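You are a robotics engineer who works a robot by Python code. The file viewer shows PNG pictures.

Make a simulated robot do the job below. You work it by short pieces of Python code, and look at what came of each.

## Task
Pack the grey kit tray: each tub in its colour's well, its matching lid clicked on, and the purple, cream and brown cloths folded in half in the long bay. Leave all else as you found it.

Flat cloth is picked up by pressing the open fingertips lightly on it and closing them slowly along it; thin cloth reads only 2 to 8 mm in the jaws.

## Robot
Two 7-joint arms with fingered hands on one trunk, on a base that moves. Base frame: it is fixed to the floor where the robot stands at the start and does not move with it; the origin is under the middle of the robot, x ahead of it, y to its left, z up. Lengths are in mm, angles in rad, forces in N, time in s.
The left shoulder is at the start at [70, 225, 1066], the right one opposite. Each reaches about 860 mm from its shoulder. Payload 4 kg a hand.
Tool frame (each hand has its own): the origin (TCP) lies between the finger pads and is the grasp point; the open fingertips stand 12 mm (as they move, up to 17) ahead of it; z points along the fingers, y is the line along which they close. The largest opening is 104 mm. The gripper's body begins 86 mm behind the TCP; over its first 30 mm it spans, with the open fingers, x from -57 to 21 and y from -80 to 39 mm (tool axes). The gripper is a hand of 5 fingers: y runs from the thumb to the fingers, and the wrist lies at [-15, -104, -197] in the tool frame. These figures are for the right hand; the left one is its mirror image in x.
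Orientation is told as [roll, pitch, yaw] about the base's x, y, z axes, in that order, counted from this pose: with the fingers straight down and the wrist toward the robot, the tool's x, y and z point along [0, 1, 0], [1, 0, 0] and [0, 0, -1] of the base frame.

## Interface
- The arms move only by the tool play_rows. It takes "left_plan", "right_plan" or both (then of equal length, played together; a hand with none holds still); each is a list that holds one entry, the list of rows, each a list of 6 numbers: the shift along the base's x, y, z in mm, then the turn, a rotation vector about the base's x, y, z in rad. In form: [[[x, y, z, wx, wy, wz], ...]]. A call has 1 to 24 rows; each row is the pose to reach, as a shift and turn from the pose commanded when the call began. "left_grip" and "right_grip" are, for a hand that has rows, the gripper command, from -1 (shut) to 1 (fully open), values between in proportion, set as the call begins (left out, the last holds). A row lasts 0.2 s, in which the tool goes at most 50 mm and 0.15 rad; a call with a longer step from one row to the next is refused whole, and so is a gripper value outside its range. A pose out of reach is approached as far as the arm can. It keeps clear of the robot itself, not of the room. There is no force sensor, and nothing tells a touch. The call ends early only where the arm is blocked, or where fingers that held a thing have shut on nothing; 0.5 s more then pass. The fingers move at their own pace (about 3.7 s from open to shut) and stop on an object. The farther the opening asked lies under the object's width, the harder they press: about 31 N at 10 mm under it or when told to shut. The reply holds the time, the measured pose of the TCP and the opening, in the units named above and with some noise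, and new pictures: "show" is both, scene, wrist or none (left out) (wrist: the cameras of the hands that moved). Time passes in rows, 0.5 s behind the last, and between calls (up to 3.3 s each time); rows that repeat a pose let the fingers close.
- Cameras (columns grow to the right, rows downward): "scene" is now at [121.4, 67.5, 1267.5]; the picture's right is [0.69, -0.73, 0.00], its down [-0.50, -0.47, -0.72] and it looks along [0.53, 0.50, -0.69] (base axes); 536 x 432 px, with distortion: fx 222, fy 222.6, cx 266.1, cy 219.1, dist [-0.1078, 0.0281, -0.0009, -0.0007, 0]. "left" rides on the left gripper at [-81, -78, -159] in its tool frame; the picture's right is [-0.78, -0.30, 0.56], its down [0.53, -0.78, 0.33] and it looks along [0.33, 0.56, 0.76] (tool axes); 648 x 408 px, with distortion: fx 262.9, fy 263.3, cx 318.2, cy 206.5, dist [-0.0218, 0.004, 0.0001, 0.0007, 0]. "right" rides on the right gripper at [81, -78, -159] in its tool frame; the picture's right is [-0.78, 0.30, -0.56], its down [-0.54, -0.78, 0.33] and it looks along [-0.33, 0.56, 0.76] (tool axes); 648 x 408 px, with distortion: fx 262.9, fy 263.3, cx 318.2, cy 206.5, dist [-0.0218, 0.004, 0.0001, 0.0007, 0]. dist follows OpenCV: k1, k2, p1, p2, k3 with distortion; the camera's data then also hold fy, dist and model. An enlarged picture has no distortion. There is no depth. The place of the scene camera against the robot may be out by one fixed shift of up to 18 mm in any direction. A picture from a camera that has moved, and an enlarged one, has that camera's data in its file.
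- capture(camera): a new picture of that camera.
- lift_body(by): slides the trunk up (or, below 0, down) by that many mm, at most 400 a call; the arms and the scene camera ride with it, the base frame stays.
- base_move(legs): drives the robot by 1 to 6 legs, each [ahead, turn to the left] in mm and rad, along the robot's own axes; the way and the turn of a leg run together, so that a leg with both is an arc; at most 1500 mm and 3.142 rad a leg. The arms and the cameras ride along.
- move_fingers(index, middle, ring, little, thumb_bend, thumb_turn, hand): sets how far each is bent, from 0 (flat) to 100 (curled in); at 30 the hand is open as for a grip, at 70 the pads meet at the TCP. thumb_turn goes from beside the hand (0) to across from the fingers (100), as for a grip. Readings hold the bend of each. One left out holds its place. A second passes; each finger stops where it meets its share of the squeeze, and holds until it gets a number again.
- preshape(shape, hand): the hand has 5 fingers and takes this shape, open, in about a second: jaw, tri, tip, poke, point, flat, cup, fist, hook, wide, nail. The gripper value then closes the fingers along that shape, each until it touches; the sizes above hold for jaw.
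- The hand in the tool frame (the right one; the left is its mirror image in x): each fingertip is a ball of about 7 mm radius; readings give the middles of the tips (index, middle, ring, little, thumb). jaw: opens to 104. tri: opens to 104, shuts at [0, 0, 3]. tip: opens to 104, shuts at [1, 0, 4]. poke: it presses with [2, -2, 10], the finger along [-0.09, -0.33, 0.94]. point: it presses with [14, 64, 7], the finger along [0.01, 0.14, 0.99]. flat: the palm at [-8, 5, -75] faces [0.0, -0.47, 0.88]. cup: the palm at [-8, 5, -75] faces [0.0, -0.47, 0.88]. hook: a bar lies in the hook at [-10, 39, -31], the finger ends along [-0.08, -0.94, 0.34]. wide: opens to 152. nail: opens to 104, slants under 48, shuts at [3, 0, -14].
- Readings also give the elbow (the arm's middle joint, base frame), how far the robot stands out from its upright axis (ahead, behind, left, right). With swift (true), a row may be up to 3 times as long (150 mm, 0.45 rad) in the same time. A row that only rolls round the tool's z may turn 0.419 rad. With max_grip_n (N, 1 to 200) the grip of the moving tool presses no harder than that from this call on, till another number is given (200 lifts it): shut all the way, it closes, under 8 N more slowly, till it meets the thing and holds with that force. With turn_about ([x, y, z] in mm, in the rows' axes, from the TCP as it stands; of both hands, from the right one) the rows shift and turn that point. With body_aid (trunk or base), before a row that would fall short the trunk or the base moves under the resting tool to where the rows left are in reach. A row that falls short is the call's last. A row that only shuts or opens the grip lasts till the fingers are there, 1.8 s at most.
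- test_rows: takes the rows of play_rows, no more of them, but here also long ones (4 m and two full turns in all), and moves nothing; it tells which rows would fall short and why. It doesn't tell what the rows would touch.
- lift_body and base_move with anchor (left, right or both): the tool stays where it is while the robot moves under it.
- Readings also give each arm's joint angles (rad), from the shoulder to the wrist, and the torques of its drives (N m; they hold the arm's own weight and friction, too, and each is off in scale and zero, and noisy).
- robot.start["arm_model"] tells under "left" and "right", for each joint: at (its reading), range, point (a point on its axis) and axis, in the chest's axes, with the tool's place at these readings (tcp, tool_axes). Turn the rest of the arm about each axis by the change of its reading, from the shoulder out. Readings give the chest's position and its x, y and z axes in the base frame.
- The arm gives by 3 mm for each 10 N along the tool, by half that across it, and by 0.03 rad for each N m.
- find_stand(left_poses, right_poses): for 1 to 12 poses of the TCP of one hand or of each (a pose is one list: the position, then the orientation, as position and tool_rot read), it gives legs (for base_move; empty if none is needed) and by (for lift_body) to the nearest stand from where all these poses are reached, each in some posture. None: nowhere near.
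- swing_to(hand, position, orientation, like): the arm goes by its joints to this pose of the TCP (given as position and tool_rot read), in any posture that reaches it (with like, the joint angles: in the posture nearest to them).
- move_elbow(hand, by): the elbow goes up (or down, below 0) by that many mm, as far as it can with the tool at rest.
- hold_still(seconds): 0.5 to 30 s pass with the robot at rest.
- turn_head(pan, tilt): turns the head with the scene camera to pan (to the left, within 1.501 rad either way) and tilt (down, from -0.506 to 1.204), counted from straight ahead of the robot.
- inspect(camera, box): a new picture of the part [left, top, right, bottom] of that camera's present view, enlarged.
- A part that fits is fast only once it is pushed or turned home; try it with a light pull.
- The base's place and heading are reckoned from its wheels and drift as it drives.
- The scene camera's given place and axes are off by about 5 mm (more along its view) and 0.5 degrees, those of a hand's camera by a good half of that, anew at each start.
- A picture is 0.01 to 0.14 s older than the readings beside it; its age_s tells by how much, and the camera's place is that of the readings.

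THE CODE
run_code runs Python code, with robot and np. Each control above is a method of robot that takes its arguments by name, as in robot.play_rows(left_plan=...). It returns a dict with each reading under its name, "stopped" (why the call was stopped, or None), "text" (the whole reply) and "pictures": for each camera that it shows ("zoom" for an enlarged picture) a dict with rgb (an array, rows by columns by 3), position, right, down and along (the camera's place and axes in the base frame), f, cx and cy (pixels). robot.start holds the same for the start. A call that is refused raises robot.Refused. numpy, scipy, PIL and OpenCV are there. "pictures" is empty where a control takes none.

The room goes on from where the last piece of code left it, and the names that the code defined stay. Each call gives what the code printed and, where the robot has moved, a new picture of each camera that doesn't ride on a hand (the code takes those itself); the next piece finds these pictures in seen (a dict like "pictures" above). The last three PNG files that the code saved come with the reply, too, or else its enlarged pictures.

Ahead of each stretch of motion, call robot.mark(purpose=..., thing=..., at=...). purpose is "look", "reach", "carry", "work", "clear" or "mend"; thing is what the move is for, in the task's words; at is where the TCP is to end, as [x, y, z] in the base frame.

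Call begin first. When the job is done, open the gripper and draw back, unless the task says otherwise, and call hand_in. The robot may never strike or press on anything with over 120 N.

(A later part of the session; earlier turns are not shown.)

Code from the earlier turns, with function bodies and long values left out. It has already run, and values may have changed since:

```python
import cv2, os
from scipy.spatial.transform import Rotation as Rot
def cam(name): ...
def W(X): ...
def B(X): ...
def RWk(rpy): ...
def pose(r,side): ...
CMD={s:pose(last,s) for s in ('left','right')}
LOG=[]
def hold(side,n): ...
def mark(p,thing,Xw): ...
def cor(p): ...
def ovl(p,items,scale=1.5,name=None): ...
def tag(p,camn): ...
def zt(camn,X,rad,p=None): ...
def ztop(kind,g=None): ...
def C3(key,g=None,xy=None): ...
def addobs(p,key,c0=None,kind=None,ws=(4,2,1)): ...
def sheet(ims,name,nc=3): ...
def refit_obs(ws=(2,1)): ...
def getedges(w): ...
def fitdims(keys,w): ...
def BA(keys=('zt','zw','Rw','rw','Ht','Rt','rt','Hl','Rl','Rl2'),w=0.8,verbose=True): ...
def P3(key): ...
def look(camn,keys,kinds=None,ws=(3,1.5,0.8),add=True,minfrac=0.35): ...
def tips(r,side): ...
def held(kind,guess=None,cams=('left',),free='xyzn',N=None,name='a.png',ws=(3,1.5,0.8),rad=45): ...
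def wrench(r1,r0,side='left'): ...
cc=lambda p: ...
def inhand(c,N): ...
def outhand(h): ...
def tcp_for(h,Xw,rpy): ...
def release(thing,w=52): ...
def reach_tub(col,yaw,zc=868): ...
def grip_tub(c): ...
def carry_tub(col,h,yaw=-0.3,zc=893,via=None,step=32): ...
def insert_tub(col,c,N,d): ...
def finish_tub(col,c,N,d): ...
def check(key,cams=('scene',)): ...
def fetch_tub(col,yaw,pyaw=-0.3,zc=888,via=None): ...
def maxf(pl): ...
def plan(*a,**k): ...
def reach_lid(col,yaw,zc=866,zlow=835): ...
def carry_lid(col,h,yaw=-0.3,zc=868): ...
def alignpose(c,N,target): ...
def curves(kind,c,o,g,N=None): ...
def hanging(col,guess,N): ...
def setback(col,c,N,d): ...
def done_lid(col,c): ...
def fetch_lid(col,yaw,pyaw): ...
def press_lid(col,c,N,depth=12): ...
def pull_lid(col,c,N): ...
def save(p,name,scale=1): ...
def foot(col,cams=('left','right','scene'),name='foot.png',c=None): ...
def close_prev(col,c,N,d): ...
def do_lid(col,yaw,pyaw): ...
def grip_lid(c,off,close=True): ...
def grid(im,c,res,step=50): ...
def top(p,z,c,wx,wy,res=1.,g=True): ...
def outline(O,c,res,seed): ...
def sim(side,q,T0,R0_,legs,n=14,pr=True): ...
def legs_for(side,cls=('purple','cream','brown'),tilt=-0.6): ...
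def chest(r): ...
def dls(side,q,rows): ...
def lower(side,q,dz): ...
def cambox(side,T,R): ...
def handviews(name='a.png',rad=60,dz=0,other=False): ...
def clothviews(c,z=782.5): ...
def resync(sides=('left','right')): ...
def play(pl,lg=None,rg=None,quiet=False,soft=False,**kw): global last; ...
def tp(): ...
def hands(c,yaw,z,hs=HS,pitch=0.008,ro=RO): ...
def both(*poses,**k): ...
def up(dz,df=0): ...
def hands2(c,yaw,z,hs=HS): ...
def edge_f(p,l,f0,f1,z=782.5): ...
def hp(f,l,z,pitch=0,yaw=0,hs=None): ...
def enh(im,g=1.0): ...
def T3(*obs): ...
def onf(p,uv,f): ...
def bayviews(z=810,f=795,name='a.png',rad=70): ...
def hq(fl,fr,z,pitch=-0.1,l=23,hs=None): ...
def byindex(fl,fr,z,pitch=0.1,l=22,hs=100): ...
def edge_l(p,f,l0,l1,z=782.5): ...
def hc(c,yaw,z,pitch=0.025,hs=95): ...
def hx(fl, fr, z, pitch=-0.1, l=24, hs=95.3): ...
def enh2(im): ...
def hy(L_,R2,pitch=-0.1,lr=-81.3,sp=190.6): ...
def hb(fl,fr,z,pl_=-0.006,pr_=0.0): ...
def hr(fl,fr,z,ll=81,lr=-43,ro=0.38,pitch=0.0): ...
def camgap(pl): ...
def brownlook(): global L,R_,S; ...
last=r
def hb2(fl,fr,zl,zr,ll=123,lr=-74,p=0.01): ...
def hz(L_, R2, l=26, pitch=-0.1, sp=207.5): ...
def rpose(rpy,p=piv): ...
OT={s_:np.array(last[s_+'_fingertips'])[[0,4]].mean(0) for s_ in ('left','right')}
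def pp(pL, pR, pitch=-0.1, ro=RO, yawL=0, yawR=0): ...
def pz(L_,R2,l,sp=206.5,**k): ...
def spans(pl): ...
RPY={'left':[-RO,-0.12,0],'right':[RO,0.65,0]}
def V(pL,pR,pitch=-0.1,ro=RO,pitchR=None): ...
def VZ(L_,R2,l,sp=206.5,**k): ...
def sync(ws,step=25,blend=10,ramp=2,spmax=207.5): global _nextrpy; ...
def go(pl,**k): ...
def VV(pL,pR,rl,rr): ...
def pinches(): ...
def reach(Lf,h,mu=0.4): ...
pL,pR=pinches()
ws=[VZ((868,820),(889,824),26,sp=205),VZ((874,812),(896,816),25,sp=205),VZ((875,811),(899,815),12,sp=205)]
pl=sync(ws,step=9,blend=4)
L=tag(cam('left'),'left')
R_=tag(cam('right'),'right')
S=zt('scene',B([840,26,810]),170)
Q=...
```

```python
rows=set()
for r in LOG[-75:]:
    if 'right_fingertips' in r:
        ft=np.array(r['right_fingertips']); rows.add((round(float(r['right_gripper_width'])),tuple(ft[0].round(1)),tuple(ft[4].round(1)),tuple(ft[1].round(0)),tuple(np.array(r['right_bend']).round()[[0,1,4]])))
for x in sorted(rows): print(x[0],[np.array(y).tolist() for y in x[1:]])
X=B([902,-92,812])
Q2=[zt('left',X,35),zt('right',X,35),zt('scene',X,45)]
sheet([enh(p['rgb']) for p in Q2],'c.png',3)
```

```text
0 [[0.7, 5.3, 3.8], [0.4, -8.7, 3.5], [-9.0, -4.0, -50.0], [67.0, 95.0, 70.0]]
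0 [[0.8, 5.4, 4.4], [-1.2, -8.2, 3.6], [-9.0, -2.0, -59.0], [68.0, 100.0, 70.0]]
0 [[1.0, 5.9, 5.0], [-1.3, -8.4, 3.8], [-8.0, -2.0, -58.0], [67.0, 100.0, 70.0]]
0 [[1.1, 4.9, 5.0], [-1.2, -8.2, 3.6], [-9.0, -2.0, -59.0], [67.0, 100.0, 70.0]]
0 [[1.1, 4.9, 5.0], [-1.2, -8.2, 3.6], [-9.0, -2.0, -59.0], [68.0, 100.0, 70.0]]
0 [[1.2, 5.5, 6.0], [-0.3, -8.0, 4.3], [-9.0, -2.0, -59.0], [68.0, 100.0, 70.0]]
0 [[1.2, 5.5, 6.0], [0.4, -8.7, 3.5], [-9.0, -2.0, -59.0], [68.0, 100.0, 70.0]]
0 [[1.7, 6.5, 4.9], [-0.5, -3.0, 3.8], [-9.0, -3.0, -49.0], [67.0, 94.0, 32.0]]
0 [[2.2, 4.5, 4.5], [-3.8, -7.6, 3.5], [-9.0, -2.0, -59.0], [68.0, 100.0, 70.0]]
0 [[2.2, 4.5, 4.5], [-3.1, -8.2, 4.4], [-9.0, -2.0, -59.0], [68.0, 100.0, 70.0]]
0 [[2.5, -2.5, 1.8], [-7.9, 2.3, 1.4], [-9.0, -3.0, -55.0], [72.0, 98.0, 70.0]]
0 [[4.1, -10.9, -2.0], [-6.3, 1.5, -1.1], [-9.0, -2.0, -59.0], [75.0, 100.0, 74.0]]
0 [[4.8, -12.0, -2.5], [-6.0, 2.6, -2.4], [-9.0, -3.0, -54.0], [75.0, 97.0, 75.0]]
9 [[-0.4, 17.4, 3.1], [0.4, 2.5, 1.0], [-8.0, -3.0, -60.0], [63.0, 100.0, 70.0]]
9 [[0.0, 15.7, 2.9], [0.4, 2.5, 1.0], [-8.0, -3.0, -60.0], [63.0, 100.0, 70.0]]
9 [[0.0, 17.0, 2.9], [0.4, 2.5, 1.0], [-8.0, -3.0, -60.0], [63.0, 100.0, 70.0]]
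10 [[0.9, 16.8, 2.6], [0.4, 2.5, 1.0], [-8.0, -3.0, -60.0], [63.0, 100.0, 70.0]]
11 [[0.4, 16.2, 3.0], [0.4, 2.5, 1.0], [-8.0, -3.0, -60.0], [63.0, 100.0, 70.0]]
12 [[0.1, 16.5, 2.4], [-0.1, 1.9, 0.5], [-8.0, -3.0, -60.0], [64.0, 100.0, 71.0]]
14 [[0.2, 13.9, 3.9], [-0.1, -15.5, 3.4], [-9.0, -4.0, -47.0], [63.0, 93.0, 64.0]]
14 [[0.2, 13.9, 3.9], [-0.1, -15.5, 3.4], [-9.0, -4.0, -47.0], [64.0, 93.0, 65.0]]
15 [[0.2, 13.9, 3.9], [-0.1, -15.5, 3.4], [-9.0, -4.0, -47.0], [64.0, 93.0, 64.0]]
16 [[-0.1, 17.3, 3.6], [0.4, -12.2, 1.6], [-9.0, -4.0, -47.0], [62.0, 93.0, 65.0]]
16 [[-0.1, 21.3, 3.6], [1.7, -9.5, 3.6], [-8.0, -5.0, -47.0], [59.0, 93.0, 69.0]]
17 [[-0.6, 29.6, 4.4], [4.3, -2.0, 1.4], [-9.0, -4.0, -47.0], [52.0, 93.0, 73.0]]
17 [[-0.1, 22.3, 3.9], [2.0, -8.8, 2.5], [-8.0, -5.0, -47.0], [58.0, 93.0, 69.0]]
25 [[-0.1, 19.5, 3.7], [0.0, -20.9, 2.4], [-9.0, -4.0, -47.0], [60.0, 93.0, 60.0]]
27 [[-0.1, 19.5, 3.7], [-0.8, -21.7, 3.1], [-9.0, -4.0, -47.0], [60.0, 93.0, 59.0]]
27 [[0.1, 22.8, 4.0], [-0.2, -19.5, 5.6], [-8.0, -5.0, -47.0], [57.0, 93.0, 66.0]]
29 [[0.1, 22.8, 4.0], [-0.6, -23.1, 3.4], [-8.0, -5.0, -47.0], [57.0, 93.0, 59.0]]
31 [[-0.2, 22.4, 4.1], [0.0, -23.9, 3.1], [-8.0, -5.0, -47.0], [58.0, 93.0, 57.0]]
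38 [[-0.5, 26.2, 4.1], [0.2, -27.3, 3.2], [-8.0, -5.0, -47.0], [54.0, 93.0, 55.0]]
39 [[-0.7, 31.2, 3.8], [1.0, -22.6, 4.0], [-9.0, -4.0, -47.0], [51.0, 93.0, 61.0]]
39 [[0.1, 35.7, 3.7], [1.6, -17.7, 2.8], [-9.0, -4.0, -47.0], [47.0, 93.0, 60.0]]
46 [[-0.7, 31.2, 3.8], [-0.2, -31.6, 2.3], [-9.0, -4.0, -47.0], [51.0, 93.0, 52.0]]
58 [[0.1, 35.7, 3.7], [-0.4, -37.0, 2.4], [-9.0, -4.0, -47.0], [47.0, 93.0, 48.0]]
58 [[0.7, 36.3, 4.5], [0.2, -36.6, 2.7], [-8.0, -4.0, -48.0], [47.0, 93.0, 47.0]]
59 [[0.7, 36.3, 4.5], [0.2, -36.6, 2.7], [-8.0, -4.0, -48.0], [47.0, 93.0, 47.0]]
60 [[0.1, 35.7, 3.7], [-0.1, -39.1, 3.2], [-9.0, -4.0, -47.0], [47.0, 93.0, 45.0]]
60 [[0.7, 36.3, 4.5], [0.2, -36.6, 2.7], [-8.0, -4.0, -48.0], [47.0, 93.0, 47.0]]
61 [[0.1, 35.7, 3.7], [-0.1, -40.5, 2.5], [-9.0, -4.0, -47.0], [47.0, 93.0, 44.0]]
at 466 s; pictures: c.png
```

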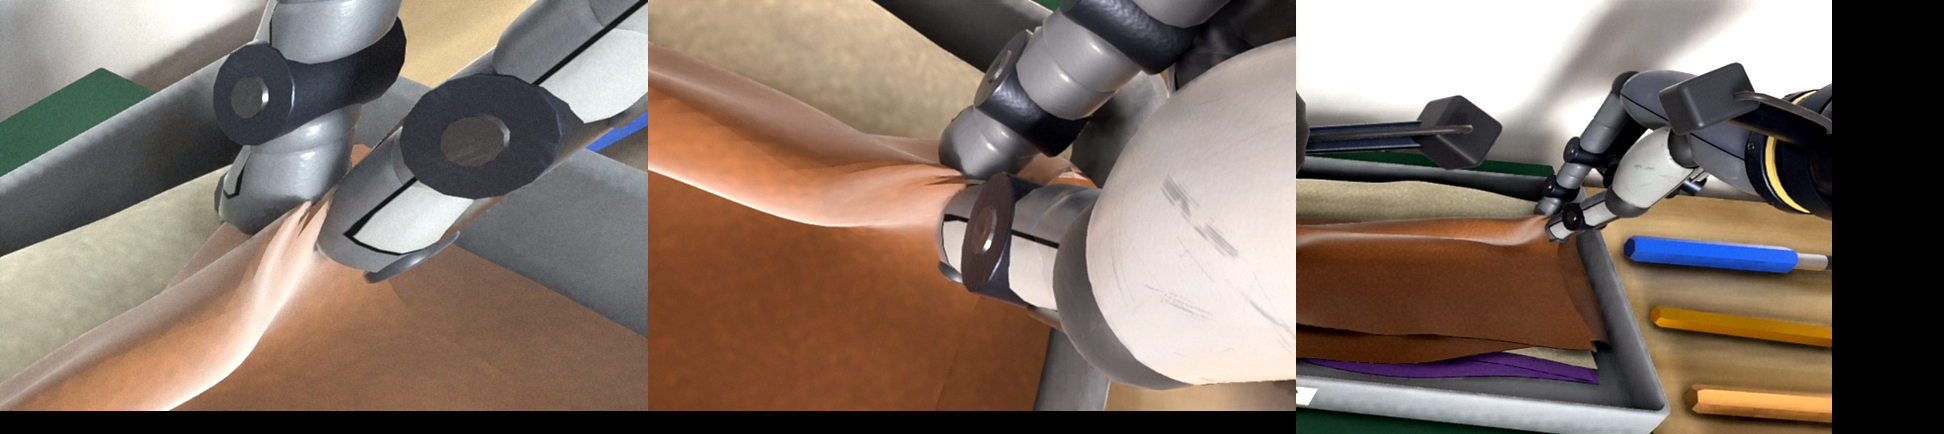

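```python
def cur(s): return W(CMD[s][0]+CMD[s][1]@OT[s])
def at_tip(s,Xw,rpy,tipt):
    R=RWk(list(rpy)); return np.array(Xw,float)-W(R@(np.array(tipt,float)-OT[s]))
rr=[0.42,-0.1,0]
pR1=at_tip('right',[903,-88,816],rr,[0,22.3,4])
pl=sync([VV(cur('left'),pR1,RPY['left'],rr)],step=12,blend=2,ramp=1,spmax=260)
print(pR1,len(pl['right']),pl['right'].round(2))
mark('clear','brown cloth',pR1)
go({'right':pl['right']},rg=30); tp()
X=B([902,-92,812])
Q2=[zt('left',X,40),zt('right',X,40),zt('scene',X,50)]
sheet([enh(p['rgb']) for p in Q2],'c.png',3)
```

```text
[879.199 -87.923 813.316] 6 [[ -1.87  -0.64  -0.19   0.02   0.01   0.  ]
 [ -5.62  -1.92  -0.57   0.06   0.02   0.01]
 [ -9.37  -3.2   -0.96   0.1    0.04   0.01]
 [-13.12  -4.48  -1.35   0.14   0.06   0.02]
 [-16.86  -5.75  -1.76   0.18   0.07   0.02]
 [-18.74  -6.39  -1.96   0.2    0.08   0.02]]
right at [887.9 -90.6 817.8] err [ 7.4 -1.   0.4] [-0.087  0.001 -0.006] w 30.4 elbow [ 468. -209. 1068.] t 467.1
  left index/thumb [[881.1, 112.9, 811.3], [868.6, 115.4, 810.8]] [70. 72.]
  right index/thumb [[910.2, -88.7, 816.3], [865.5, -90.4, 813.0]] [58. 58.]
at 467 s; pictures: scene, c.png
```

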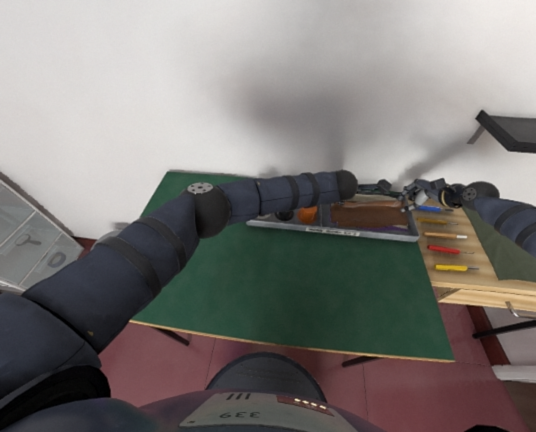

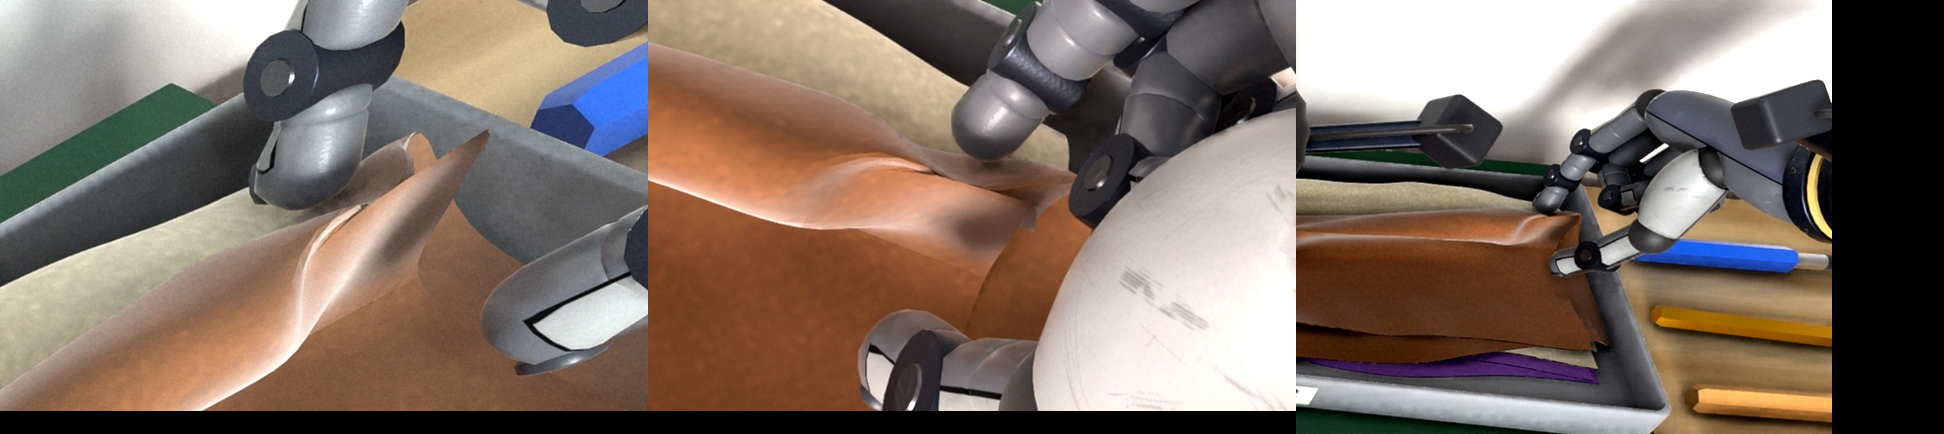

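```python
print(last['text'][:900])
print(W(tips(last,'right')).round())
X=B([903,-98,805])
Q2=[zt('left',X,24),zt('right',X,24),zt('scene',X,35)]
sheet([enh(p['rgb']) for p in Q2],'c.png',3)
L=tag(cam('left'),'left'); R_=tag(cam('right'),'right'); S=zt('scene',B([850,10,810]),170)
sheet([L['rgb'],R_['rgb'],S['rgb']],'a.png',3)
```

```text
time_s: 467.1
left_position: [768.0, 428.3, 811.8]
left_tool_rot: [-0.202, -0.101, 0.375]
left_gripper_width: 7.6
left_shape: tip
left_bend: [70.0, 100.0, 100.0, 100.0, 72.0, 100.0]
left_fingertips: [[-2.7, 9.3, 2.0], [8.5, -1.2, -59.3], [24.6, -4.0, -64.9], [37.0, -5.5, -69.6], [-0.4, -3.2, 0.8]]
left_joint angles: [1.236, -0.178, -1.573, 0.906, 0.581, -0.979, 1.424]
left_joint torques: [22.78, -2.46, 6.75, 1.52, -0.51, 0.3, 0.0]
left_elbow: [392.0, 621.0, 1044.0]
right_position: [859.0, 242.2, 817.8]
right_tool_rot: [0.333, -0.099, 0.379]
right_gripper_width: 30.4
right_shape: tip
right_bend: [58.0, 93.0, 95.0, 96.0, 58.0, 100.0]
right_fingertips: [[0.5, 22.1, 4.1], [-8.5, -4.0, -47.0], [-24.6, -7.6, -56.3], [-36.8, -8.0, -61.7], [-0.6, -22.7, 2.5]]
right_joint angles: [1.108, 1.011, -1.353, 1.206, -1.487, 0.534, -3.012]
right_joint torques: [17.53, 4.42, 8.04, 2.69, 0.11, -0.83, -0.15
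[[ 910.  -89.  816.]
 [ 880. -114.  859.]
 [ 876. -132.  862.]
 [ 875. -146.  863.]
 [ 866.  -90.  813.]]
at 467 s; pictures: c.png, a.png
```

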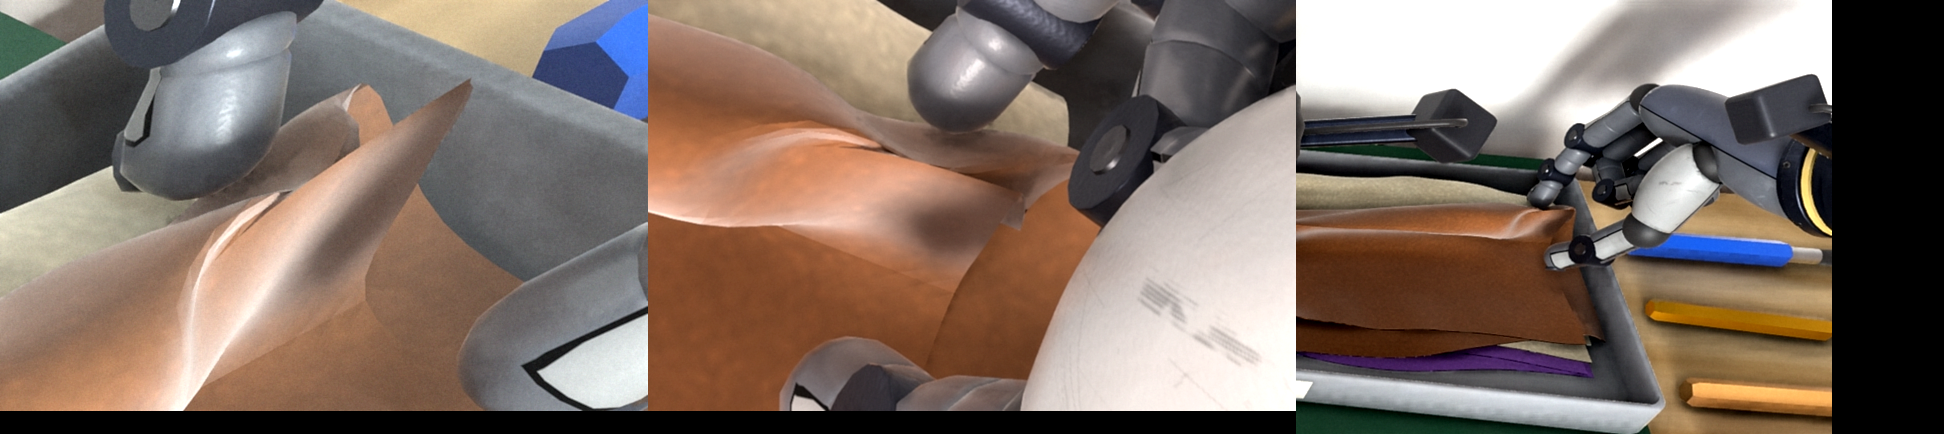

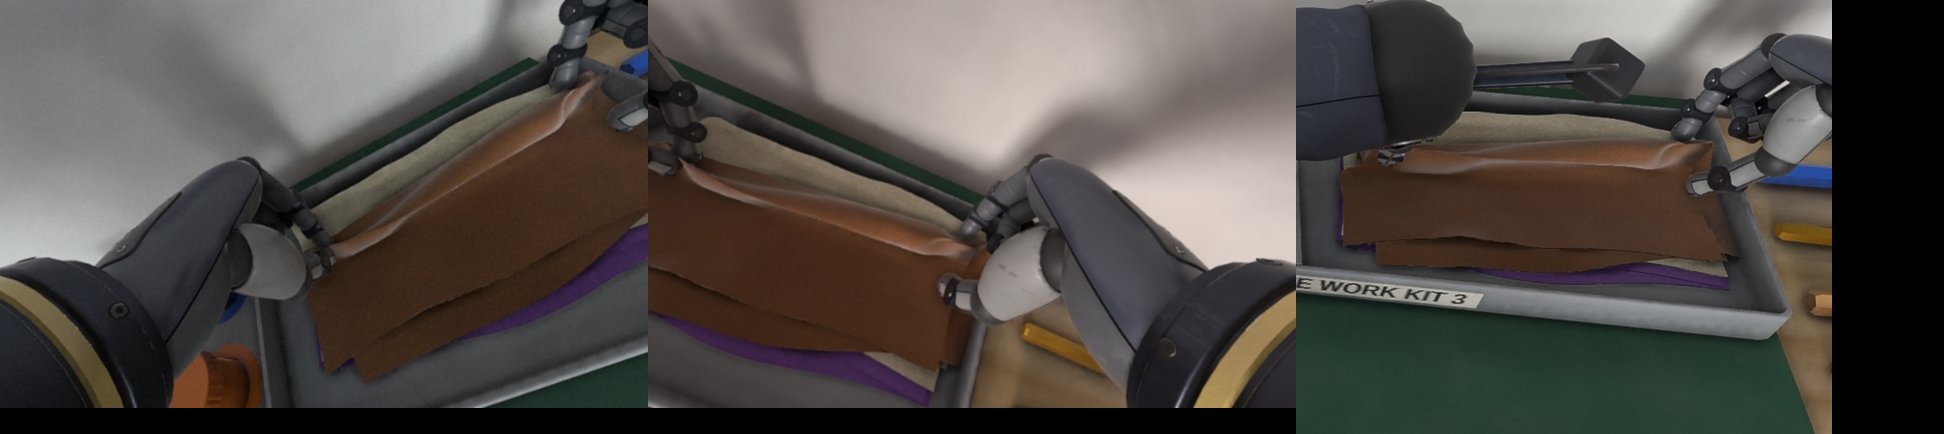

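```python
print(last['text'][900:])
print('N tip',T3((Q2[0],(471,80)),(Q2[1],(1020-648,227))))
print('N tip s',T3((Q2[0],(471,80)),(Q2[2],(1569-1296,212))))
print('F tip',T3((Q2[0],(366,86)),(Q2[1],(1076-648,152))))
print('cross',T3((Q2[0],(288,191)),(Q2[1],(886-648,150))))
print('N base edge',T3((Q2[0],(365,300)),(Q2[1],(955-648,290))))
print('valley edge',T3((Q2[0],(358,150)),(Q2[1],(1025-648,185))))
am=robot.start['arm_model']['right']; print(am if len(str(am))<1500 else [j['range'] for j in am['joints']] if 'joints' in am else am.keys())
```

```text
]
right_elbow: [512.0, -22.0, 1068.0]
right hand out of reach, approached as far as the arm can: row 5 (row 5: joint 7 at its end (1 is at the shoulder); short by 6.0 mm and 0.07 rad)
right joints allow a turn about the tool's z of: [0.0, 0.0]
trunk travel left (down, up): [-646.0, 294.0]
robot x, y, heading: [102.8, 343.4, 0.388]
stands out: [710.0, 270.0, 310.0, 560.0]
chest position: [101.1, 344.4, 1149.9]
chest axes: [[0.9265, 0.3763, -0.0002], [-0.3763, 0.9265, 0.0001], [0.0002, 0.0, 1.0]]
head pan, tilt: [0.119, 0.901]
N tip (array([891.8, -99.9, 824.4]), [2.0, 2.0])
N tip s (array([889.7, -94.6, 828. ]), [1.5, 1.5])
F tip (array([ 909.1, -106.5,  813.9]), [0.4, 0.4])
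cross (array([893.4, -82.2, 822.2]), [0.2, 0.2])
N base edge (array([893.7, -99.8, 795.9]), [0.0, 0.0])
valley edge (array([ 903.4, -101.9,  810.8]), [0.3, 0.3])
{'at': [1.79437, 0.23265, -1.4029, 1.41825, -1.98514, 1.56957, -1.98933], 'range': [[-1.15192, 2.96706], [-0.40143, 2.56563], [-2.56563, 2.56563], [0.03491, 2.51327], [-2.86234, 2.86234], [-2.00713, 2.00713], [-3.00197, 3.00197]], 'point': [[69.9, -155.2, 0.0], [69.9, -225.2, 0.0], [163.8, -248.0, 21.4], [386.7, -282.1, 75.5], [437.3, -199.0, 103.4], [506.1, -6.5, 154.8], [539.2, -6.5, 110.8]], 'axis': [[0.0, -1.0, -0.0002], [0.2219, 0.0002, -0.9751], [0.9488, -0.2305, 0.2159], [-0.2563, -0.1629, 0.9528], [0.3266, 0.9131, 0.2439], [-0.7296, 0.4076, -0.5491], [0.6013, -0.0002, -0.799]], 'slides': [False, False, False, False, False, False, False], 'tcp': [610.4, 8.5, -42.5], 'tool_axes': [[0.0012, 1.0, 0.0006], [1.0, -0.0012, -0.0007], [-0.0007, 0.0006, -1.0]]}
at 467 s; pictures: none, as the robot has not moved
```

```python
r=robot.test_rows(right_plan=[[[0,0,0,0,0,0]]])
print(r['text'])
print(tips(last,'right').round(1))
print(CMD['right'][0],pose(last,'right')[0])
```

```text
every row is in reach
right fingertips at the last pose, as now bent (base frame): [[879.0, 251.0, 817.0], [860.0, 217.0, 859.0], [864.0, 199.0, 862.0], [867.0, 186.0, 863.0], [837.0, 235.0, 813.0]]
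[[879.1 252.2 816.3]
 [860.1 217.5 858.8]
 [863.2 199.1 862. ]
 [867.7 186.5 863.1]
 [838.2 234.2 813. ]]
[851.732 240.359 817.408] [859.  242.2 817.8]
at 467 s; pictures: scene
```

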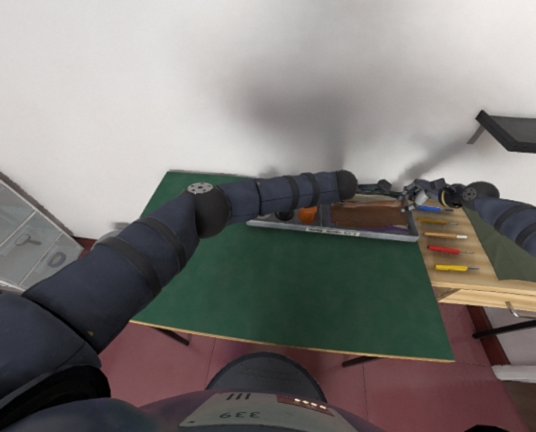

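```python
resync(['right']); RPY['right']=[0.333,-0.099,0.003]
print('RPY check',Rot.from_matrix(RWk(RPY['right'])@CMD['right'][1].T).as_rotvec().round(3))
rr=[0.2,-0.18,0]
pl=sync([VV(cur('left'),[892,-86.5,818.3],RPY['left'],rr)],step=16,blend=2,ramp=1,spmax=260)
rows=np.vstack([pl['right'],np.repeat(pl['right'][-1:],max(0,7-len(pl['right'])),0)])
print(len(pl['right'])); t=robot.test_rows(right_plan=[rows.tolist()]); print(t['text'][:200])
if t['text'].startswith('every row'):
    mark('mend','brown cloth',[892,-86.5,818.3])
    go({'right':rows},rg=0,max_grip_n=20); tp()
    print(last['right_joint angles'])
    X=B([898,-92,815])
    Q2=[zt('left',X,30),zt('right',X,30),zt('scene',X,40)]
    sheet([enh(p['rgb']) for p in Q2],'c.png',3)
```

```text
RPY check [-0.    -0.     0.001]
4
every row is in reach
right fingertips at the last pose, as now bent (base frame): [[883.0, 256.0, 823.0], [858.0, 225.0, 866.0], [861.0, 208.0, 871.0], [864.0, 195.0, 874.0], [841.0, 239.0, 816.0]]
right at [892.7 -87.7 823.2] err [-0.2 -0.4  0.4] [ 0.002 -0.003 -0.001] w 0.0 elbow [ 465. -213. 1077.] t 468.9
  left index/thumb [[881.1, 112.9, 811.3], [868.6, 115.4, 810.8]] [70. 72.]
  right index/thumb [[897.6, -84.6, 821.0], [884.1, -86.6, 817.0]] [69. 70.]
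[1.15, 1.035, -1.431, 1.328, -1.887, 0.459, -2.669]
at 469 s; pictures: scene, c.png
```

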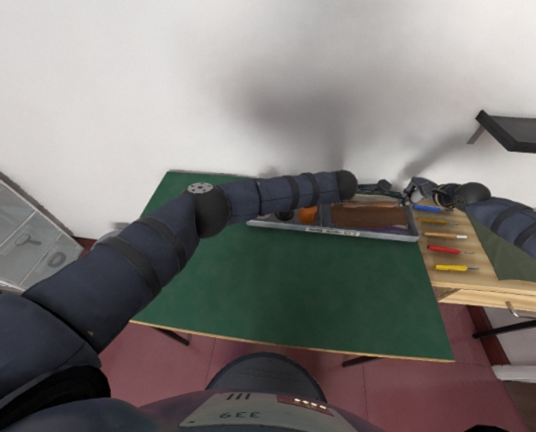

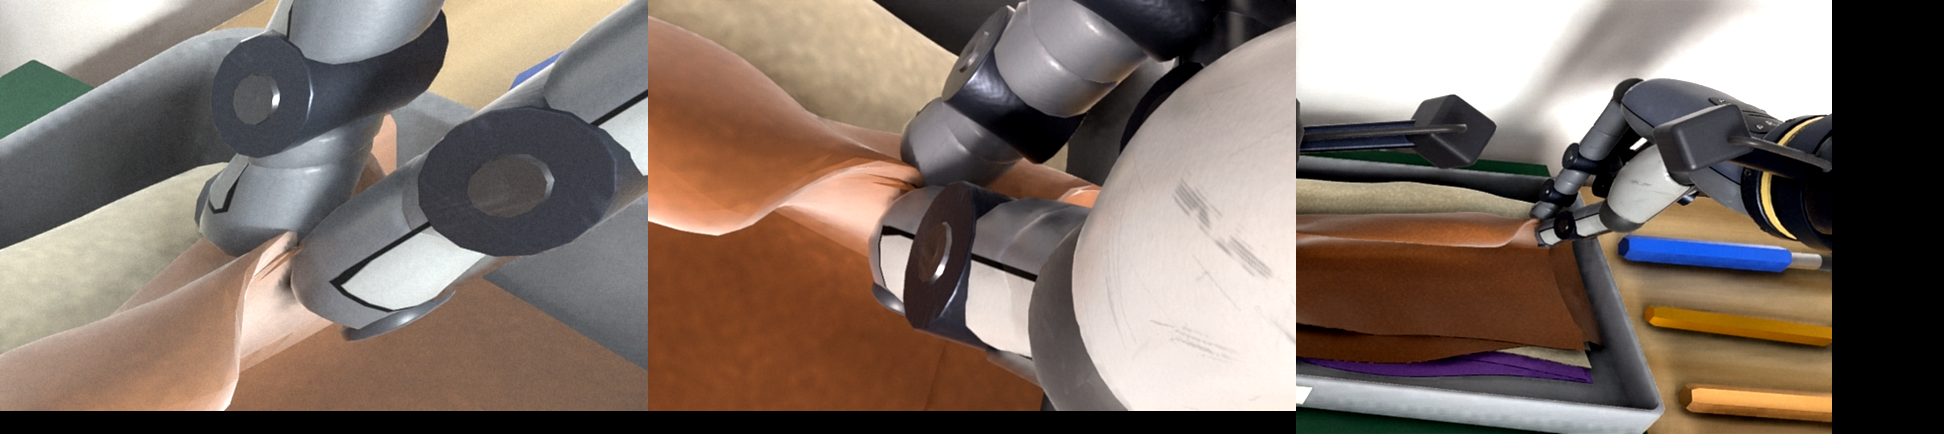

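```python
pl=sync([VV(cur('left'),[883,-85,842],RPY['left'],[0.2,-0.15,0])],step=10,blend=2,spmax=260)
mark('mend','brown cloth',[883,-85,842])
go({'right':pl['right']}); tp()
X=B([890,-92,828])
Q2=[zt('left',X,40),zt('right',X,40),zt('scene',X,50)]
sheet([enh(p['rgb']) for p in Q2],'c.png',3)
L=tag(cam('left'),'left'); R_=tag(cam('right'),'right'); S=zt('scene',B([850,10,810]),170)
sheet([L['rgb'],R_['rgb'],S['rgb']],'a.png',3)
```

```text
right at [884.2 -85.9 846.8] err [ 0.2 -0.1  0.4] [ 0.008 -0.002 -0.002] w 0.0 elbow [ 460. -219. 1087.] t 470.5
  left index/thumb [[881.1, 112.9, 811.2], [868.6, 115.4, 810.7]] [70. 72.]
  right index/thumb [[889.1, -82.9, 844.5], [875.4, -84.8, 840.9]] [69. 70.]
at 471 s; pictures: scene, c.png, a.png
```

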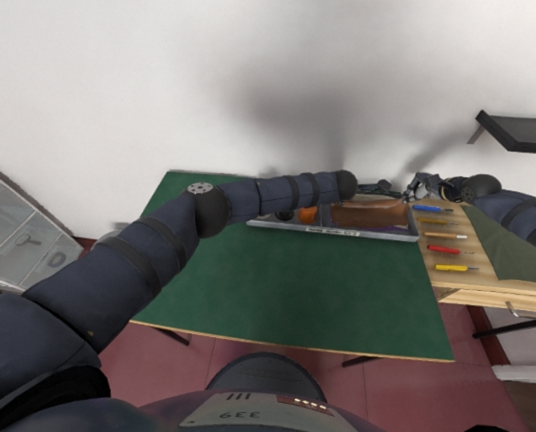

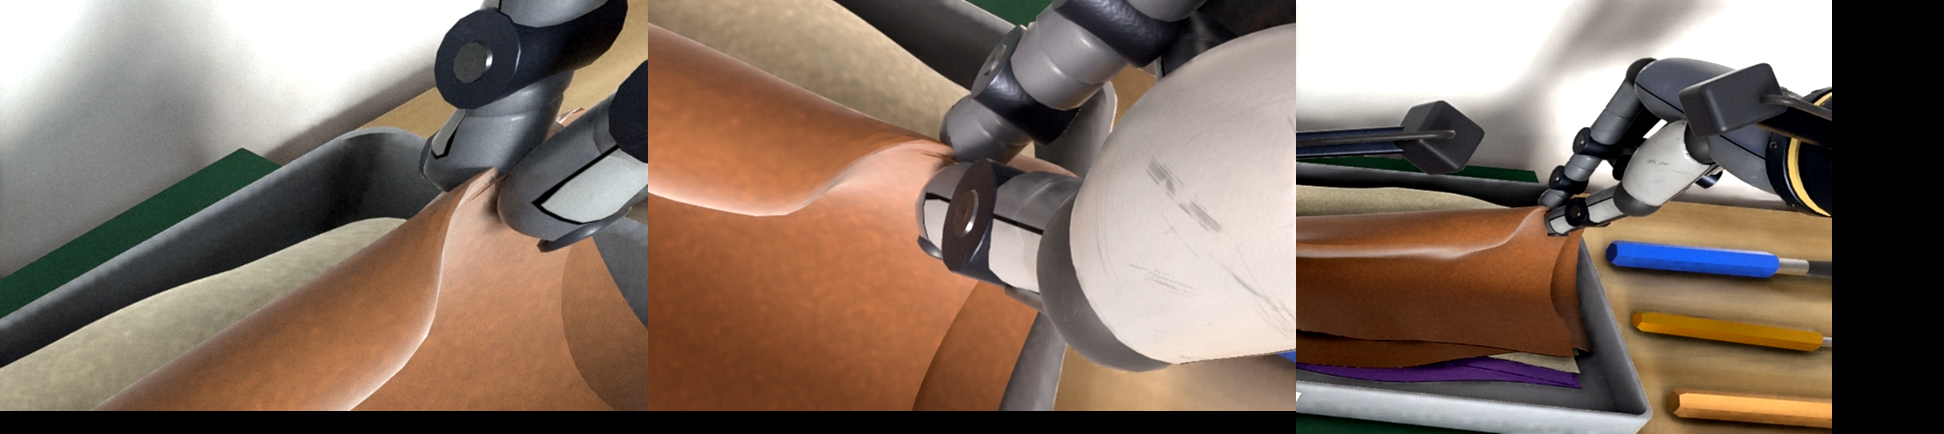

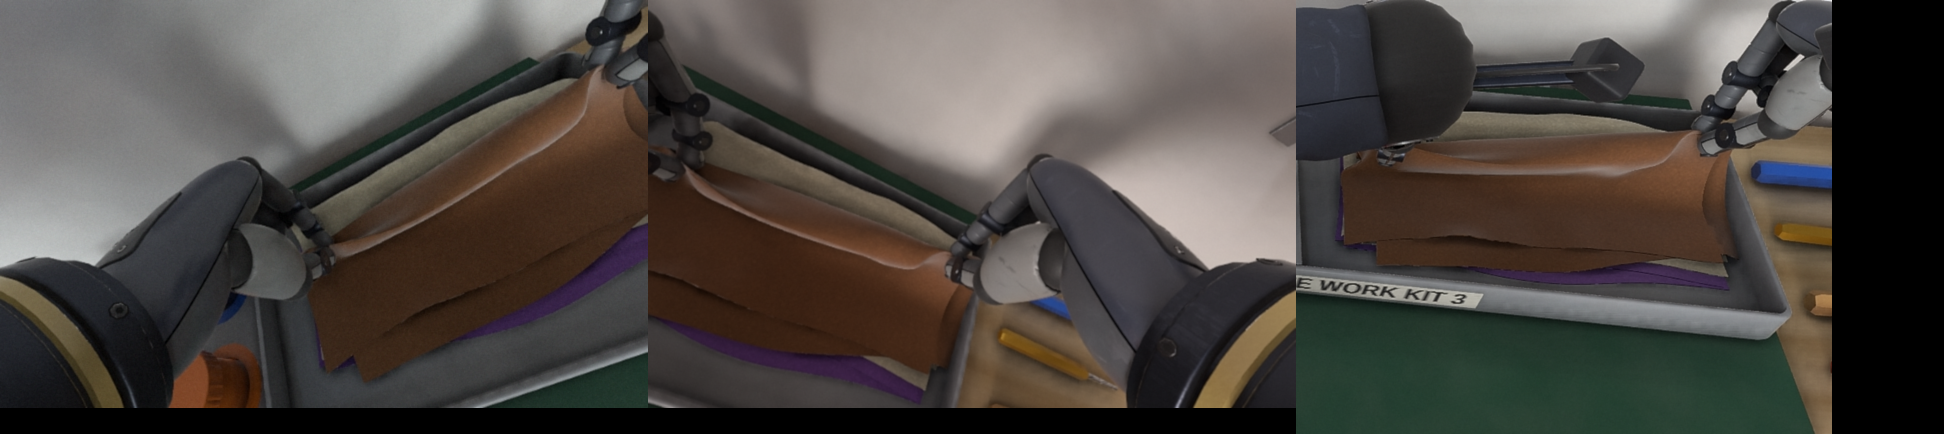

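```python
pl=sync([VV(cur('left'),[891,-87,820],RPY['left'],[0.2,-0.18,0])],step=10,blend=2,spmax=260)
mark('mend','brown cloth',[891,-87,820])
go({'right':pl['right']},quiet=True)
play(hold('right',2),rg=26,soft=True); tp()
X=B([897,-97,815])
Q2=[zt('left',X,24),zt('right',X,24),zt('scene',X,35)]
sheet([enh(p['rgb']) for p in Q2],'c.png',3)
```

```text
right at [891.8 -87.8 824.5] err [-0.1 -0.   0. ] [ 0.006 -0.    -0.   ] w 27.4 elbow [ 464. -214. 1077.] t 473.6
  left index/thumb [[881.1, 112.9, 811.2], [868.6, 115.4, 810.7]] [70. 72.]
  right index/thumb [[911.9, -86.8, 824.3], [871.7, -87.6, 817.8]] [59. 60.]
at 474 s; pictures: scene, c.png
```

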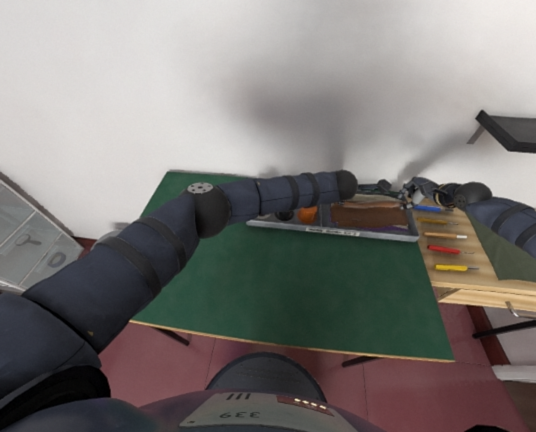

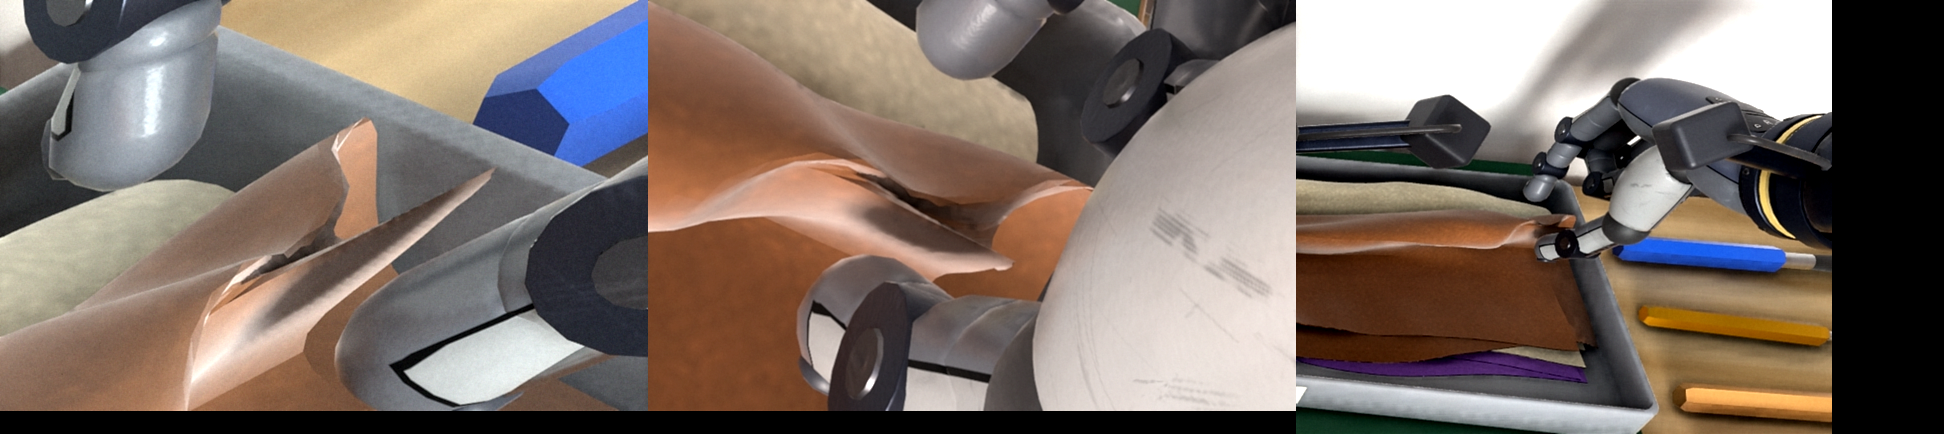

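```python
print('N tip',T3((Q2[0],(494,170)),(Q2[1],(1014-648,266))))
print('F tip',T3((Q2[0],(366,118)),(Q2[1],(1088-648,187))))
print('F2',T3((Q2[0],(335,145)),(Q2[1],(1035-648,192))))
print('valley',T3((Q2[0],(333,230)),(Q2[1],(990-648,245))))
print('cross',T3((Q2[0],(290,258)),(Q2[1],(900-648,187))))
print('sliver l',T3((Q2[0],(222,295)),(Q2[1],(838-648,172))))
X=B([892,-90,817])
Q3=[zt('left',X,16),zt('right',X,16)]
sheet([cv2.resize(enh(p['rgb']),None,fx=1.5,fy=1.5,interpolation=cv2.INTER_CUBIC) for p in Q3],'c.png',2)
```

```text
N tip (array([ 884.6, -100.5,  823.4]), [0.3, 0.3])
F tip (array([ 907.3, -112.3,  812.7]), [0.1, 0.1])
F2 (array([ 902.3, -104.2,  815.4]), [1.2, 1.2])
valley (array([ 897.3, -102.7,  807.4]), [1.3, 1.3])
cross (array([888.9, -85.1, 820.5]), [0.2, 0.2])
sliver l (array([887.6, -77.2, 820.8]), [0.4, 0.4])
at 474 s; pictures: c.png
```

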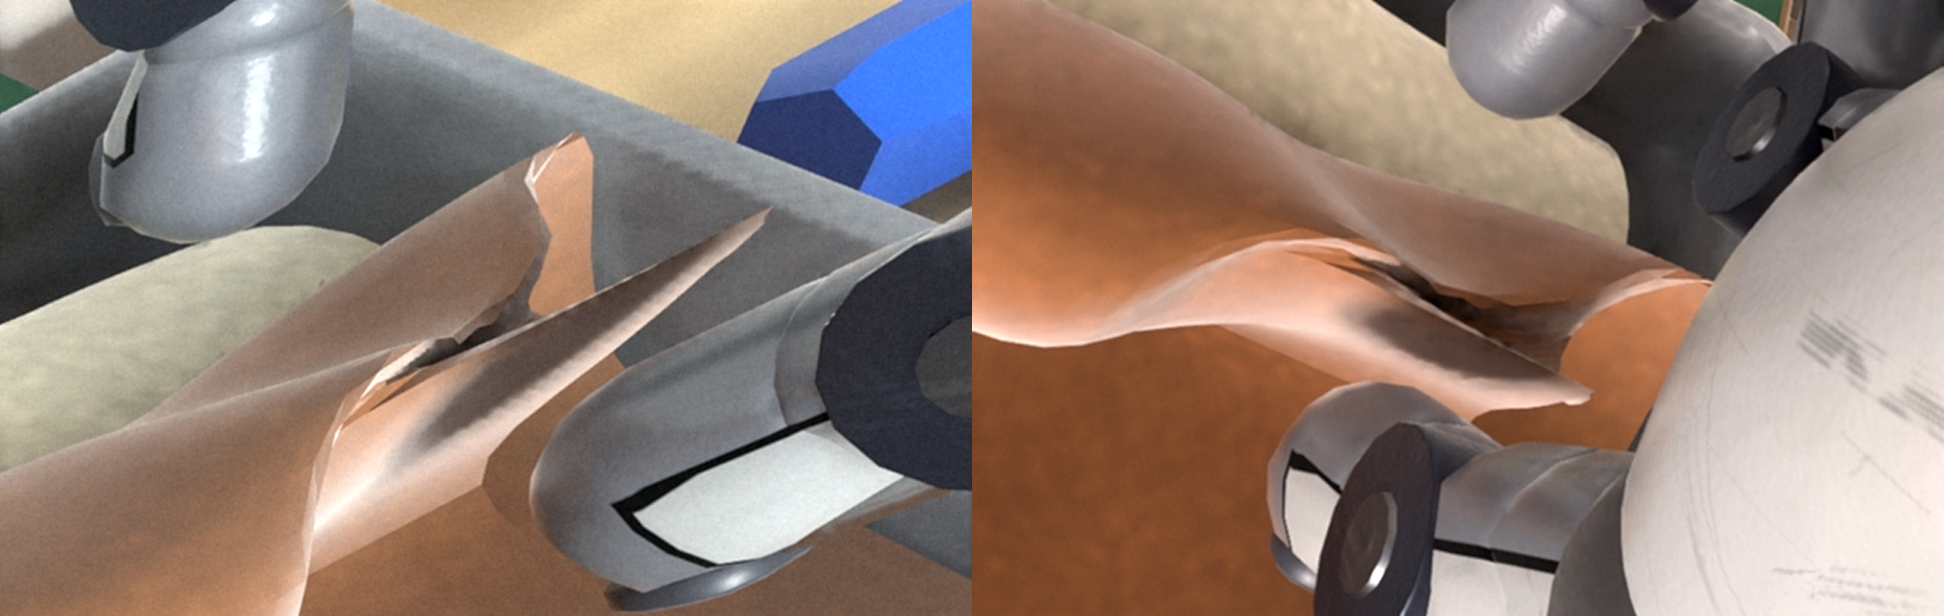

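```python
rr=[0.2,-0.18,0]
pl=sync([VV(cur('left'),[886.5,-96,820],RPY['left'],rr)],step=8,blend=2,ramp=1,spmax=260)
rows=np.vstack([pl['right'],np.repeat(pl['right'][-1:],max(0,6-len(pl['right'])),0)])
mark('mend','brown cloth',[886.5,-96,820])
go({'right':rows},rg=0,max_grip_n=20); tp()
X=B([890,-100,820])
Q2=[zt('left',X,24),zt('right',X,24),zt('scene',X,35)]
sheet([enh(p['rgb']) for p in Q2],'c.png',3)
```

```text
right at [887.2 -97.3 824.8] err [-0.2 -0.5  0.3] [ 0.006 -0.    -0.   ] w 0.0 elbow [ 459. -218. 1078.] t 475.3
  left index/thumb [[881.1, 112.9, 811.2], [868.6, 115.4, 810.7]] [70. 72.]
  right index/thumb [[893.9, -94.2, 821.3], [880.4, -96.2, 819.1]] [68. 70.]
at 476 s; pictures: scene, c.png
```

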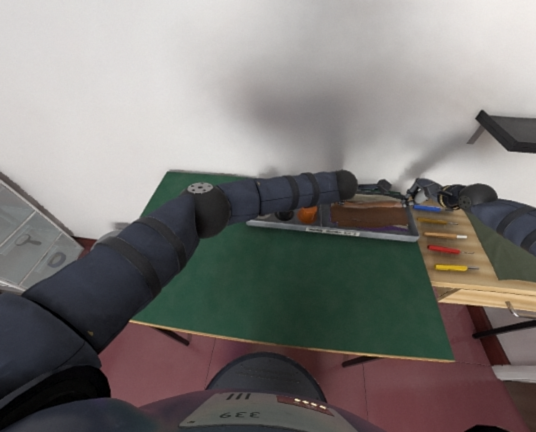

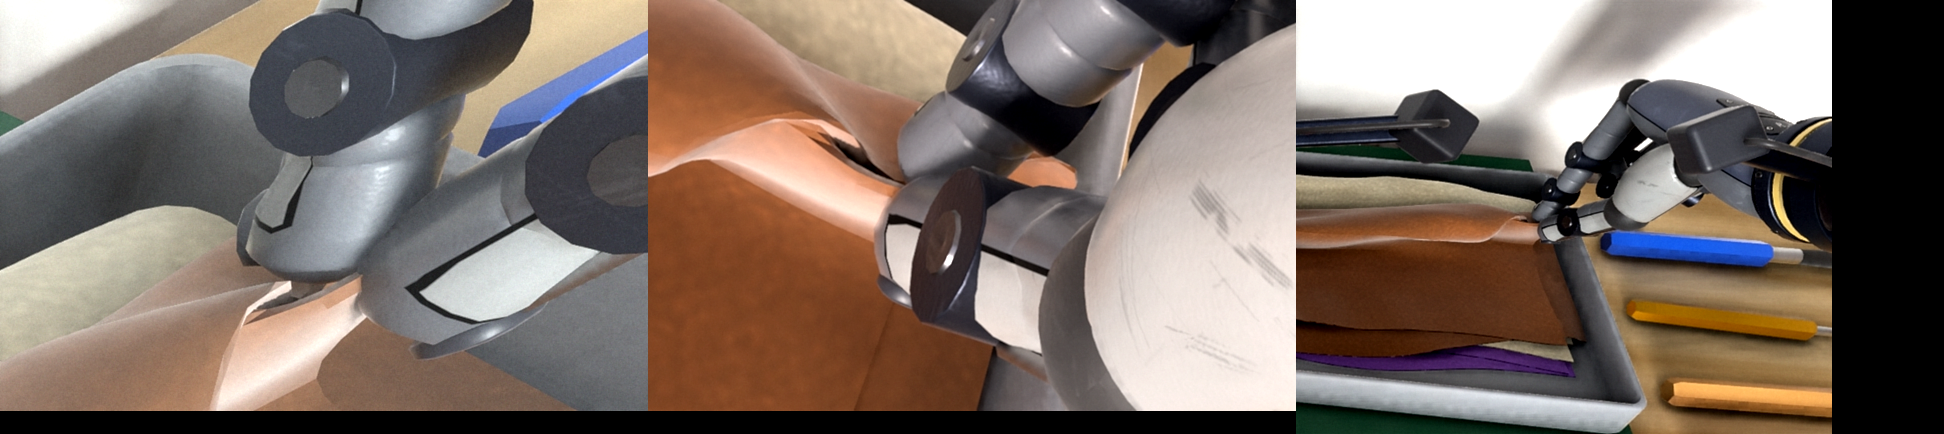

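```python
pl=sync([VV([875,125,813],[886,-96,826],RPY['left'],rr)],step=4,blend=2,spmax=260)
mark('mend','brown cloth',[875,125,813])
go(pl); tp()
X=B([890,-92,820])
Q2=[zt('left',X,30),zt('right',X,30),zt('scene',X,40)]
sheet([enh(p['rgb']) for p in Q2],'c.png',3)
L=tag(cam('left'),'left'); R_=tag(cam('right'),'right'); S=zt('scene',B([850,10,810]),170)
sheet([L['rgb'],R_['rgb'],S['rgb']],'a.png',3)
```

```text
left at [871.9 126.3 814. ] err [-0.4 -0.4 -0.1] [-0.002 -0.001 -0.002] w 7.6 elbow [ 595.  447. 1044.] t 477.1
right at [886.8 -96.7 830.5] err [-0.   0.1  0. ] [ 0.008 -0.    -0.   ] w 0.0 elbow [ 458. -219. 1081.] t 477.1
  left index/thumb [[881.3, 123.2, 813.5], [868.8, 125.7, 813.0]] [70. 72.]
  right index/thumb [[890.9, -94.0, 827.4], [880.9, -96.1, 826.5]] [70. 70.]
at 477 s; pictures: scene, c.png, a.png
```

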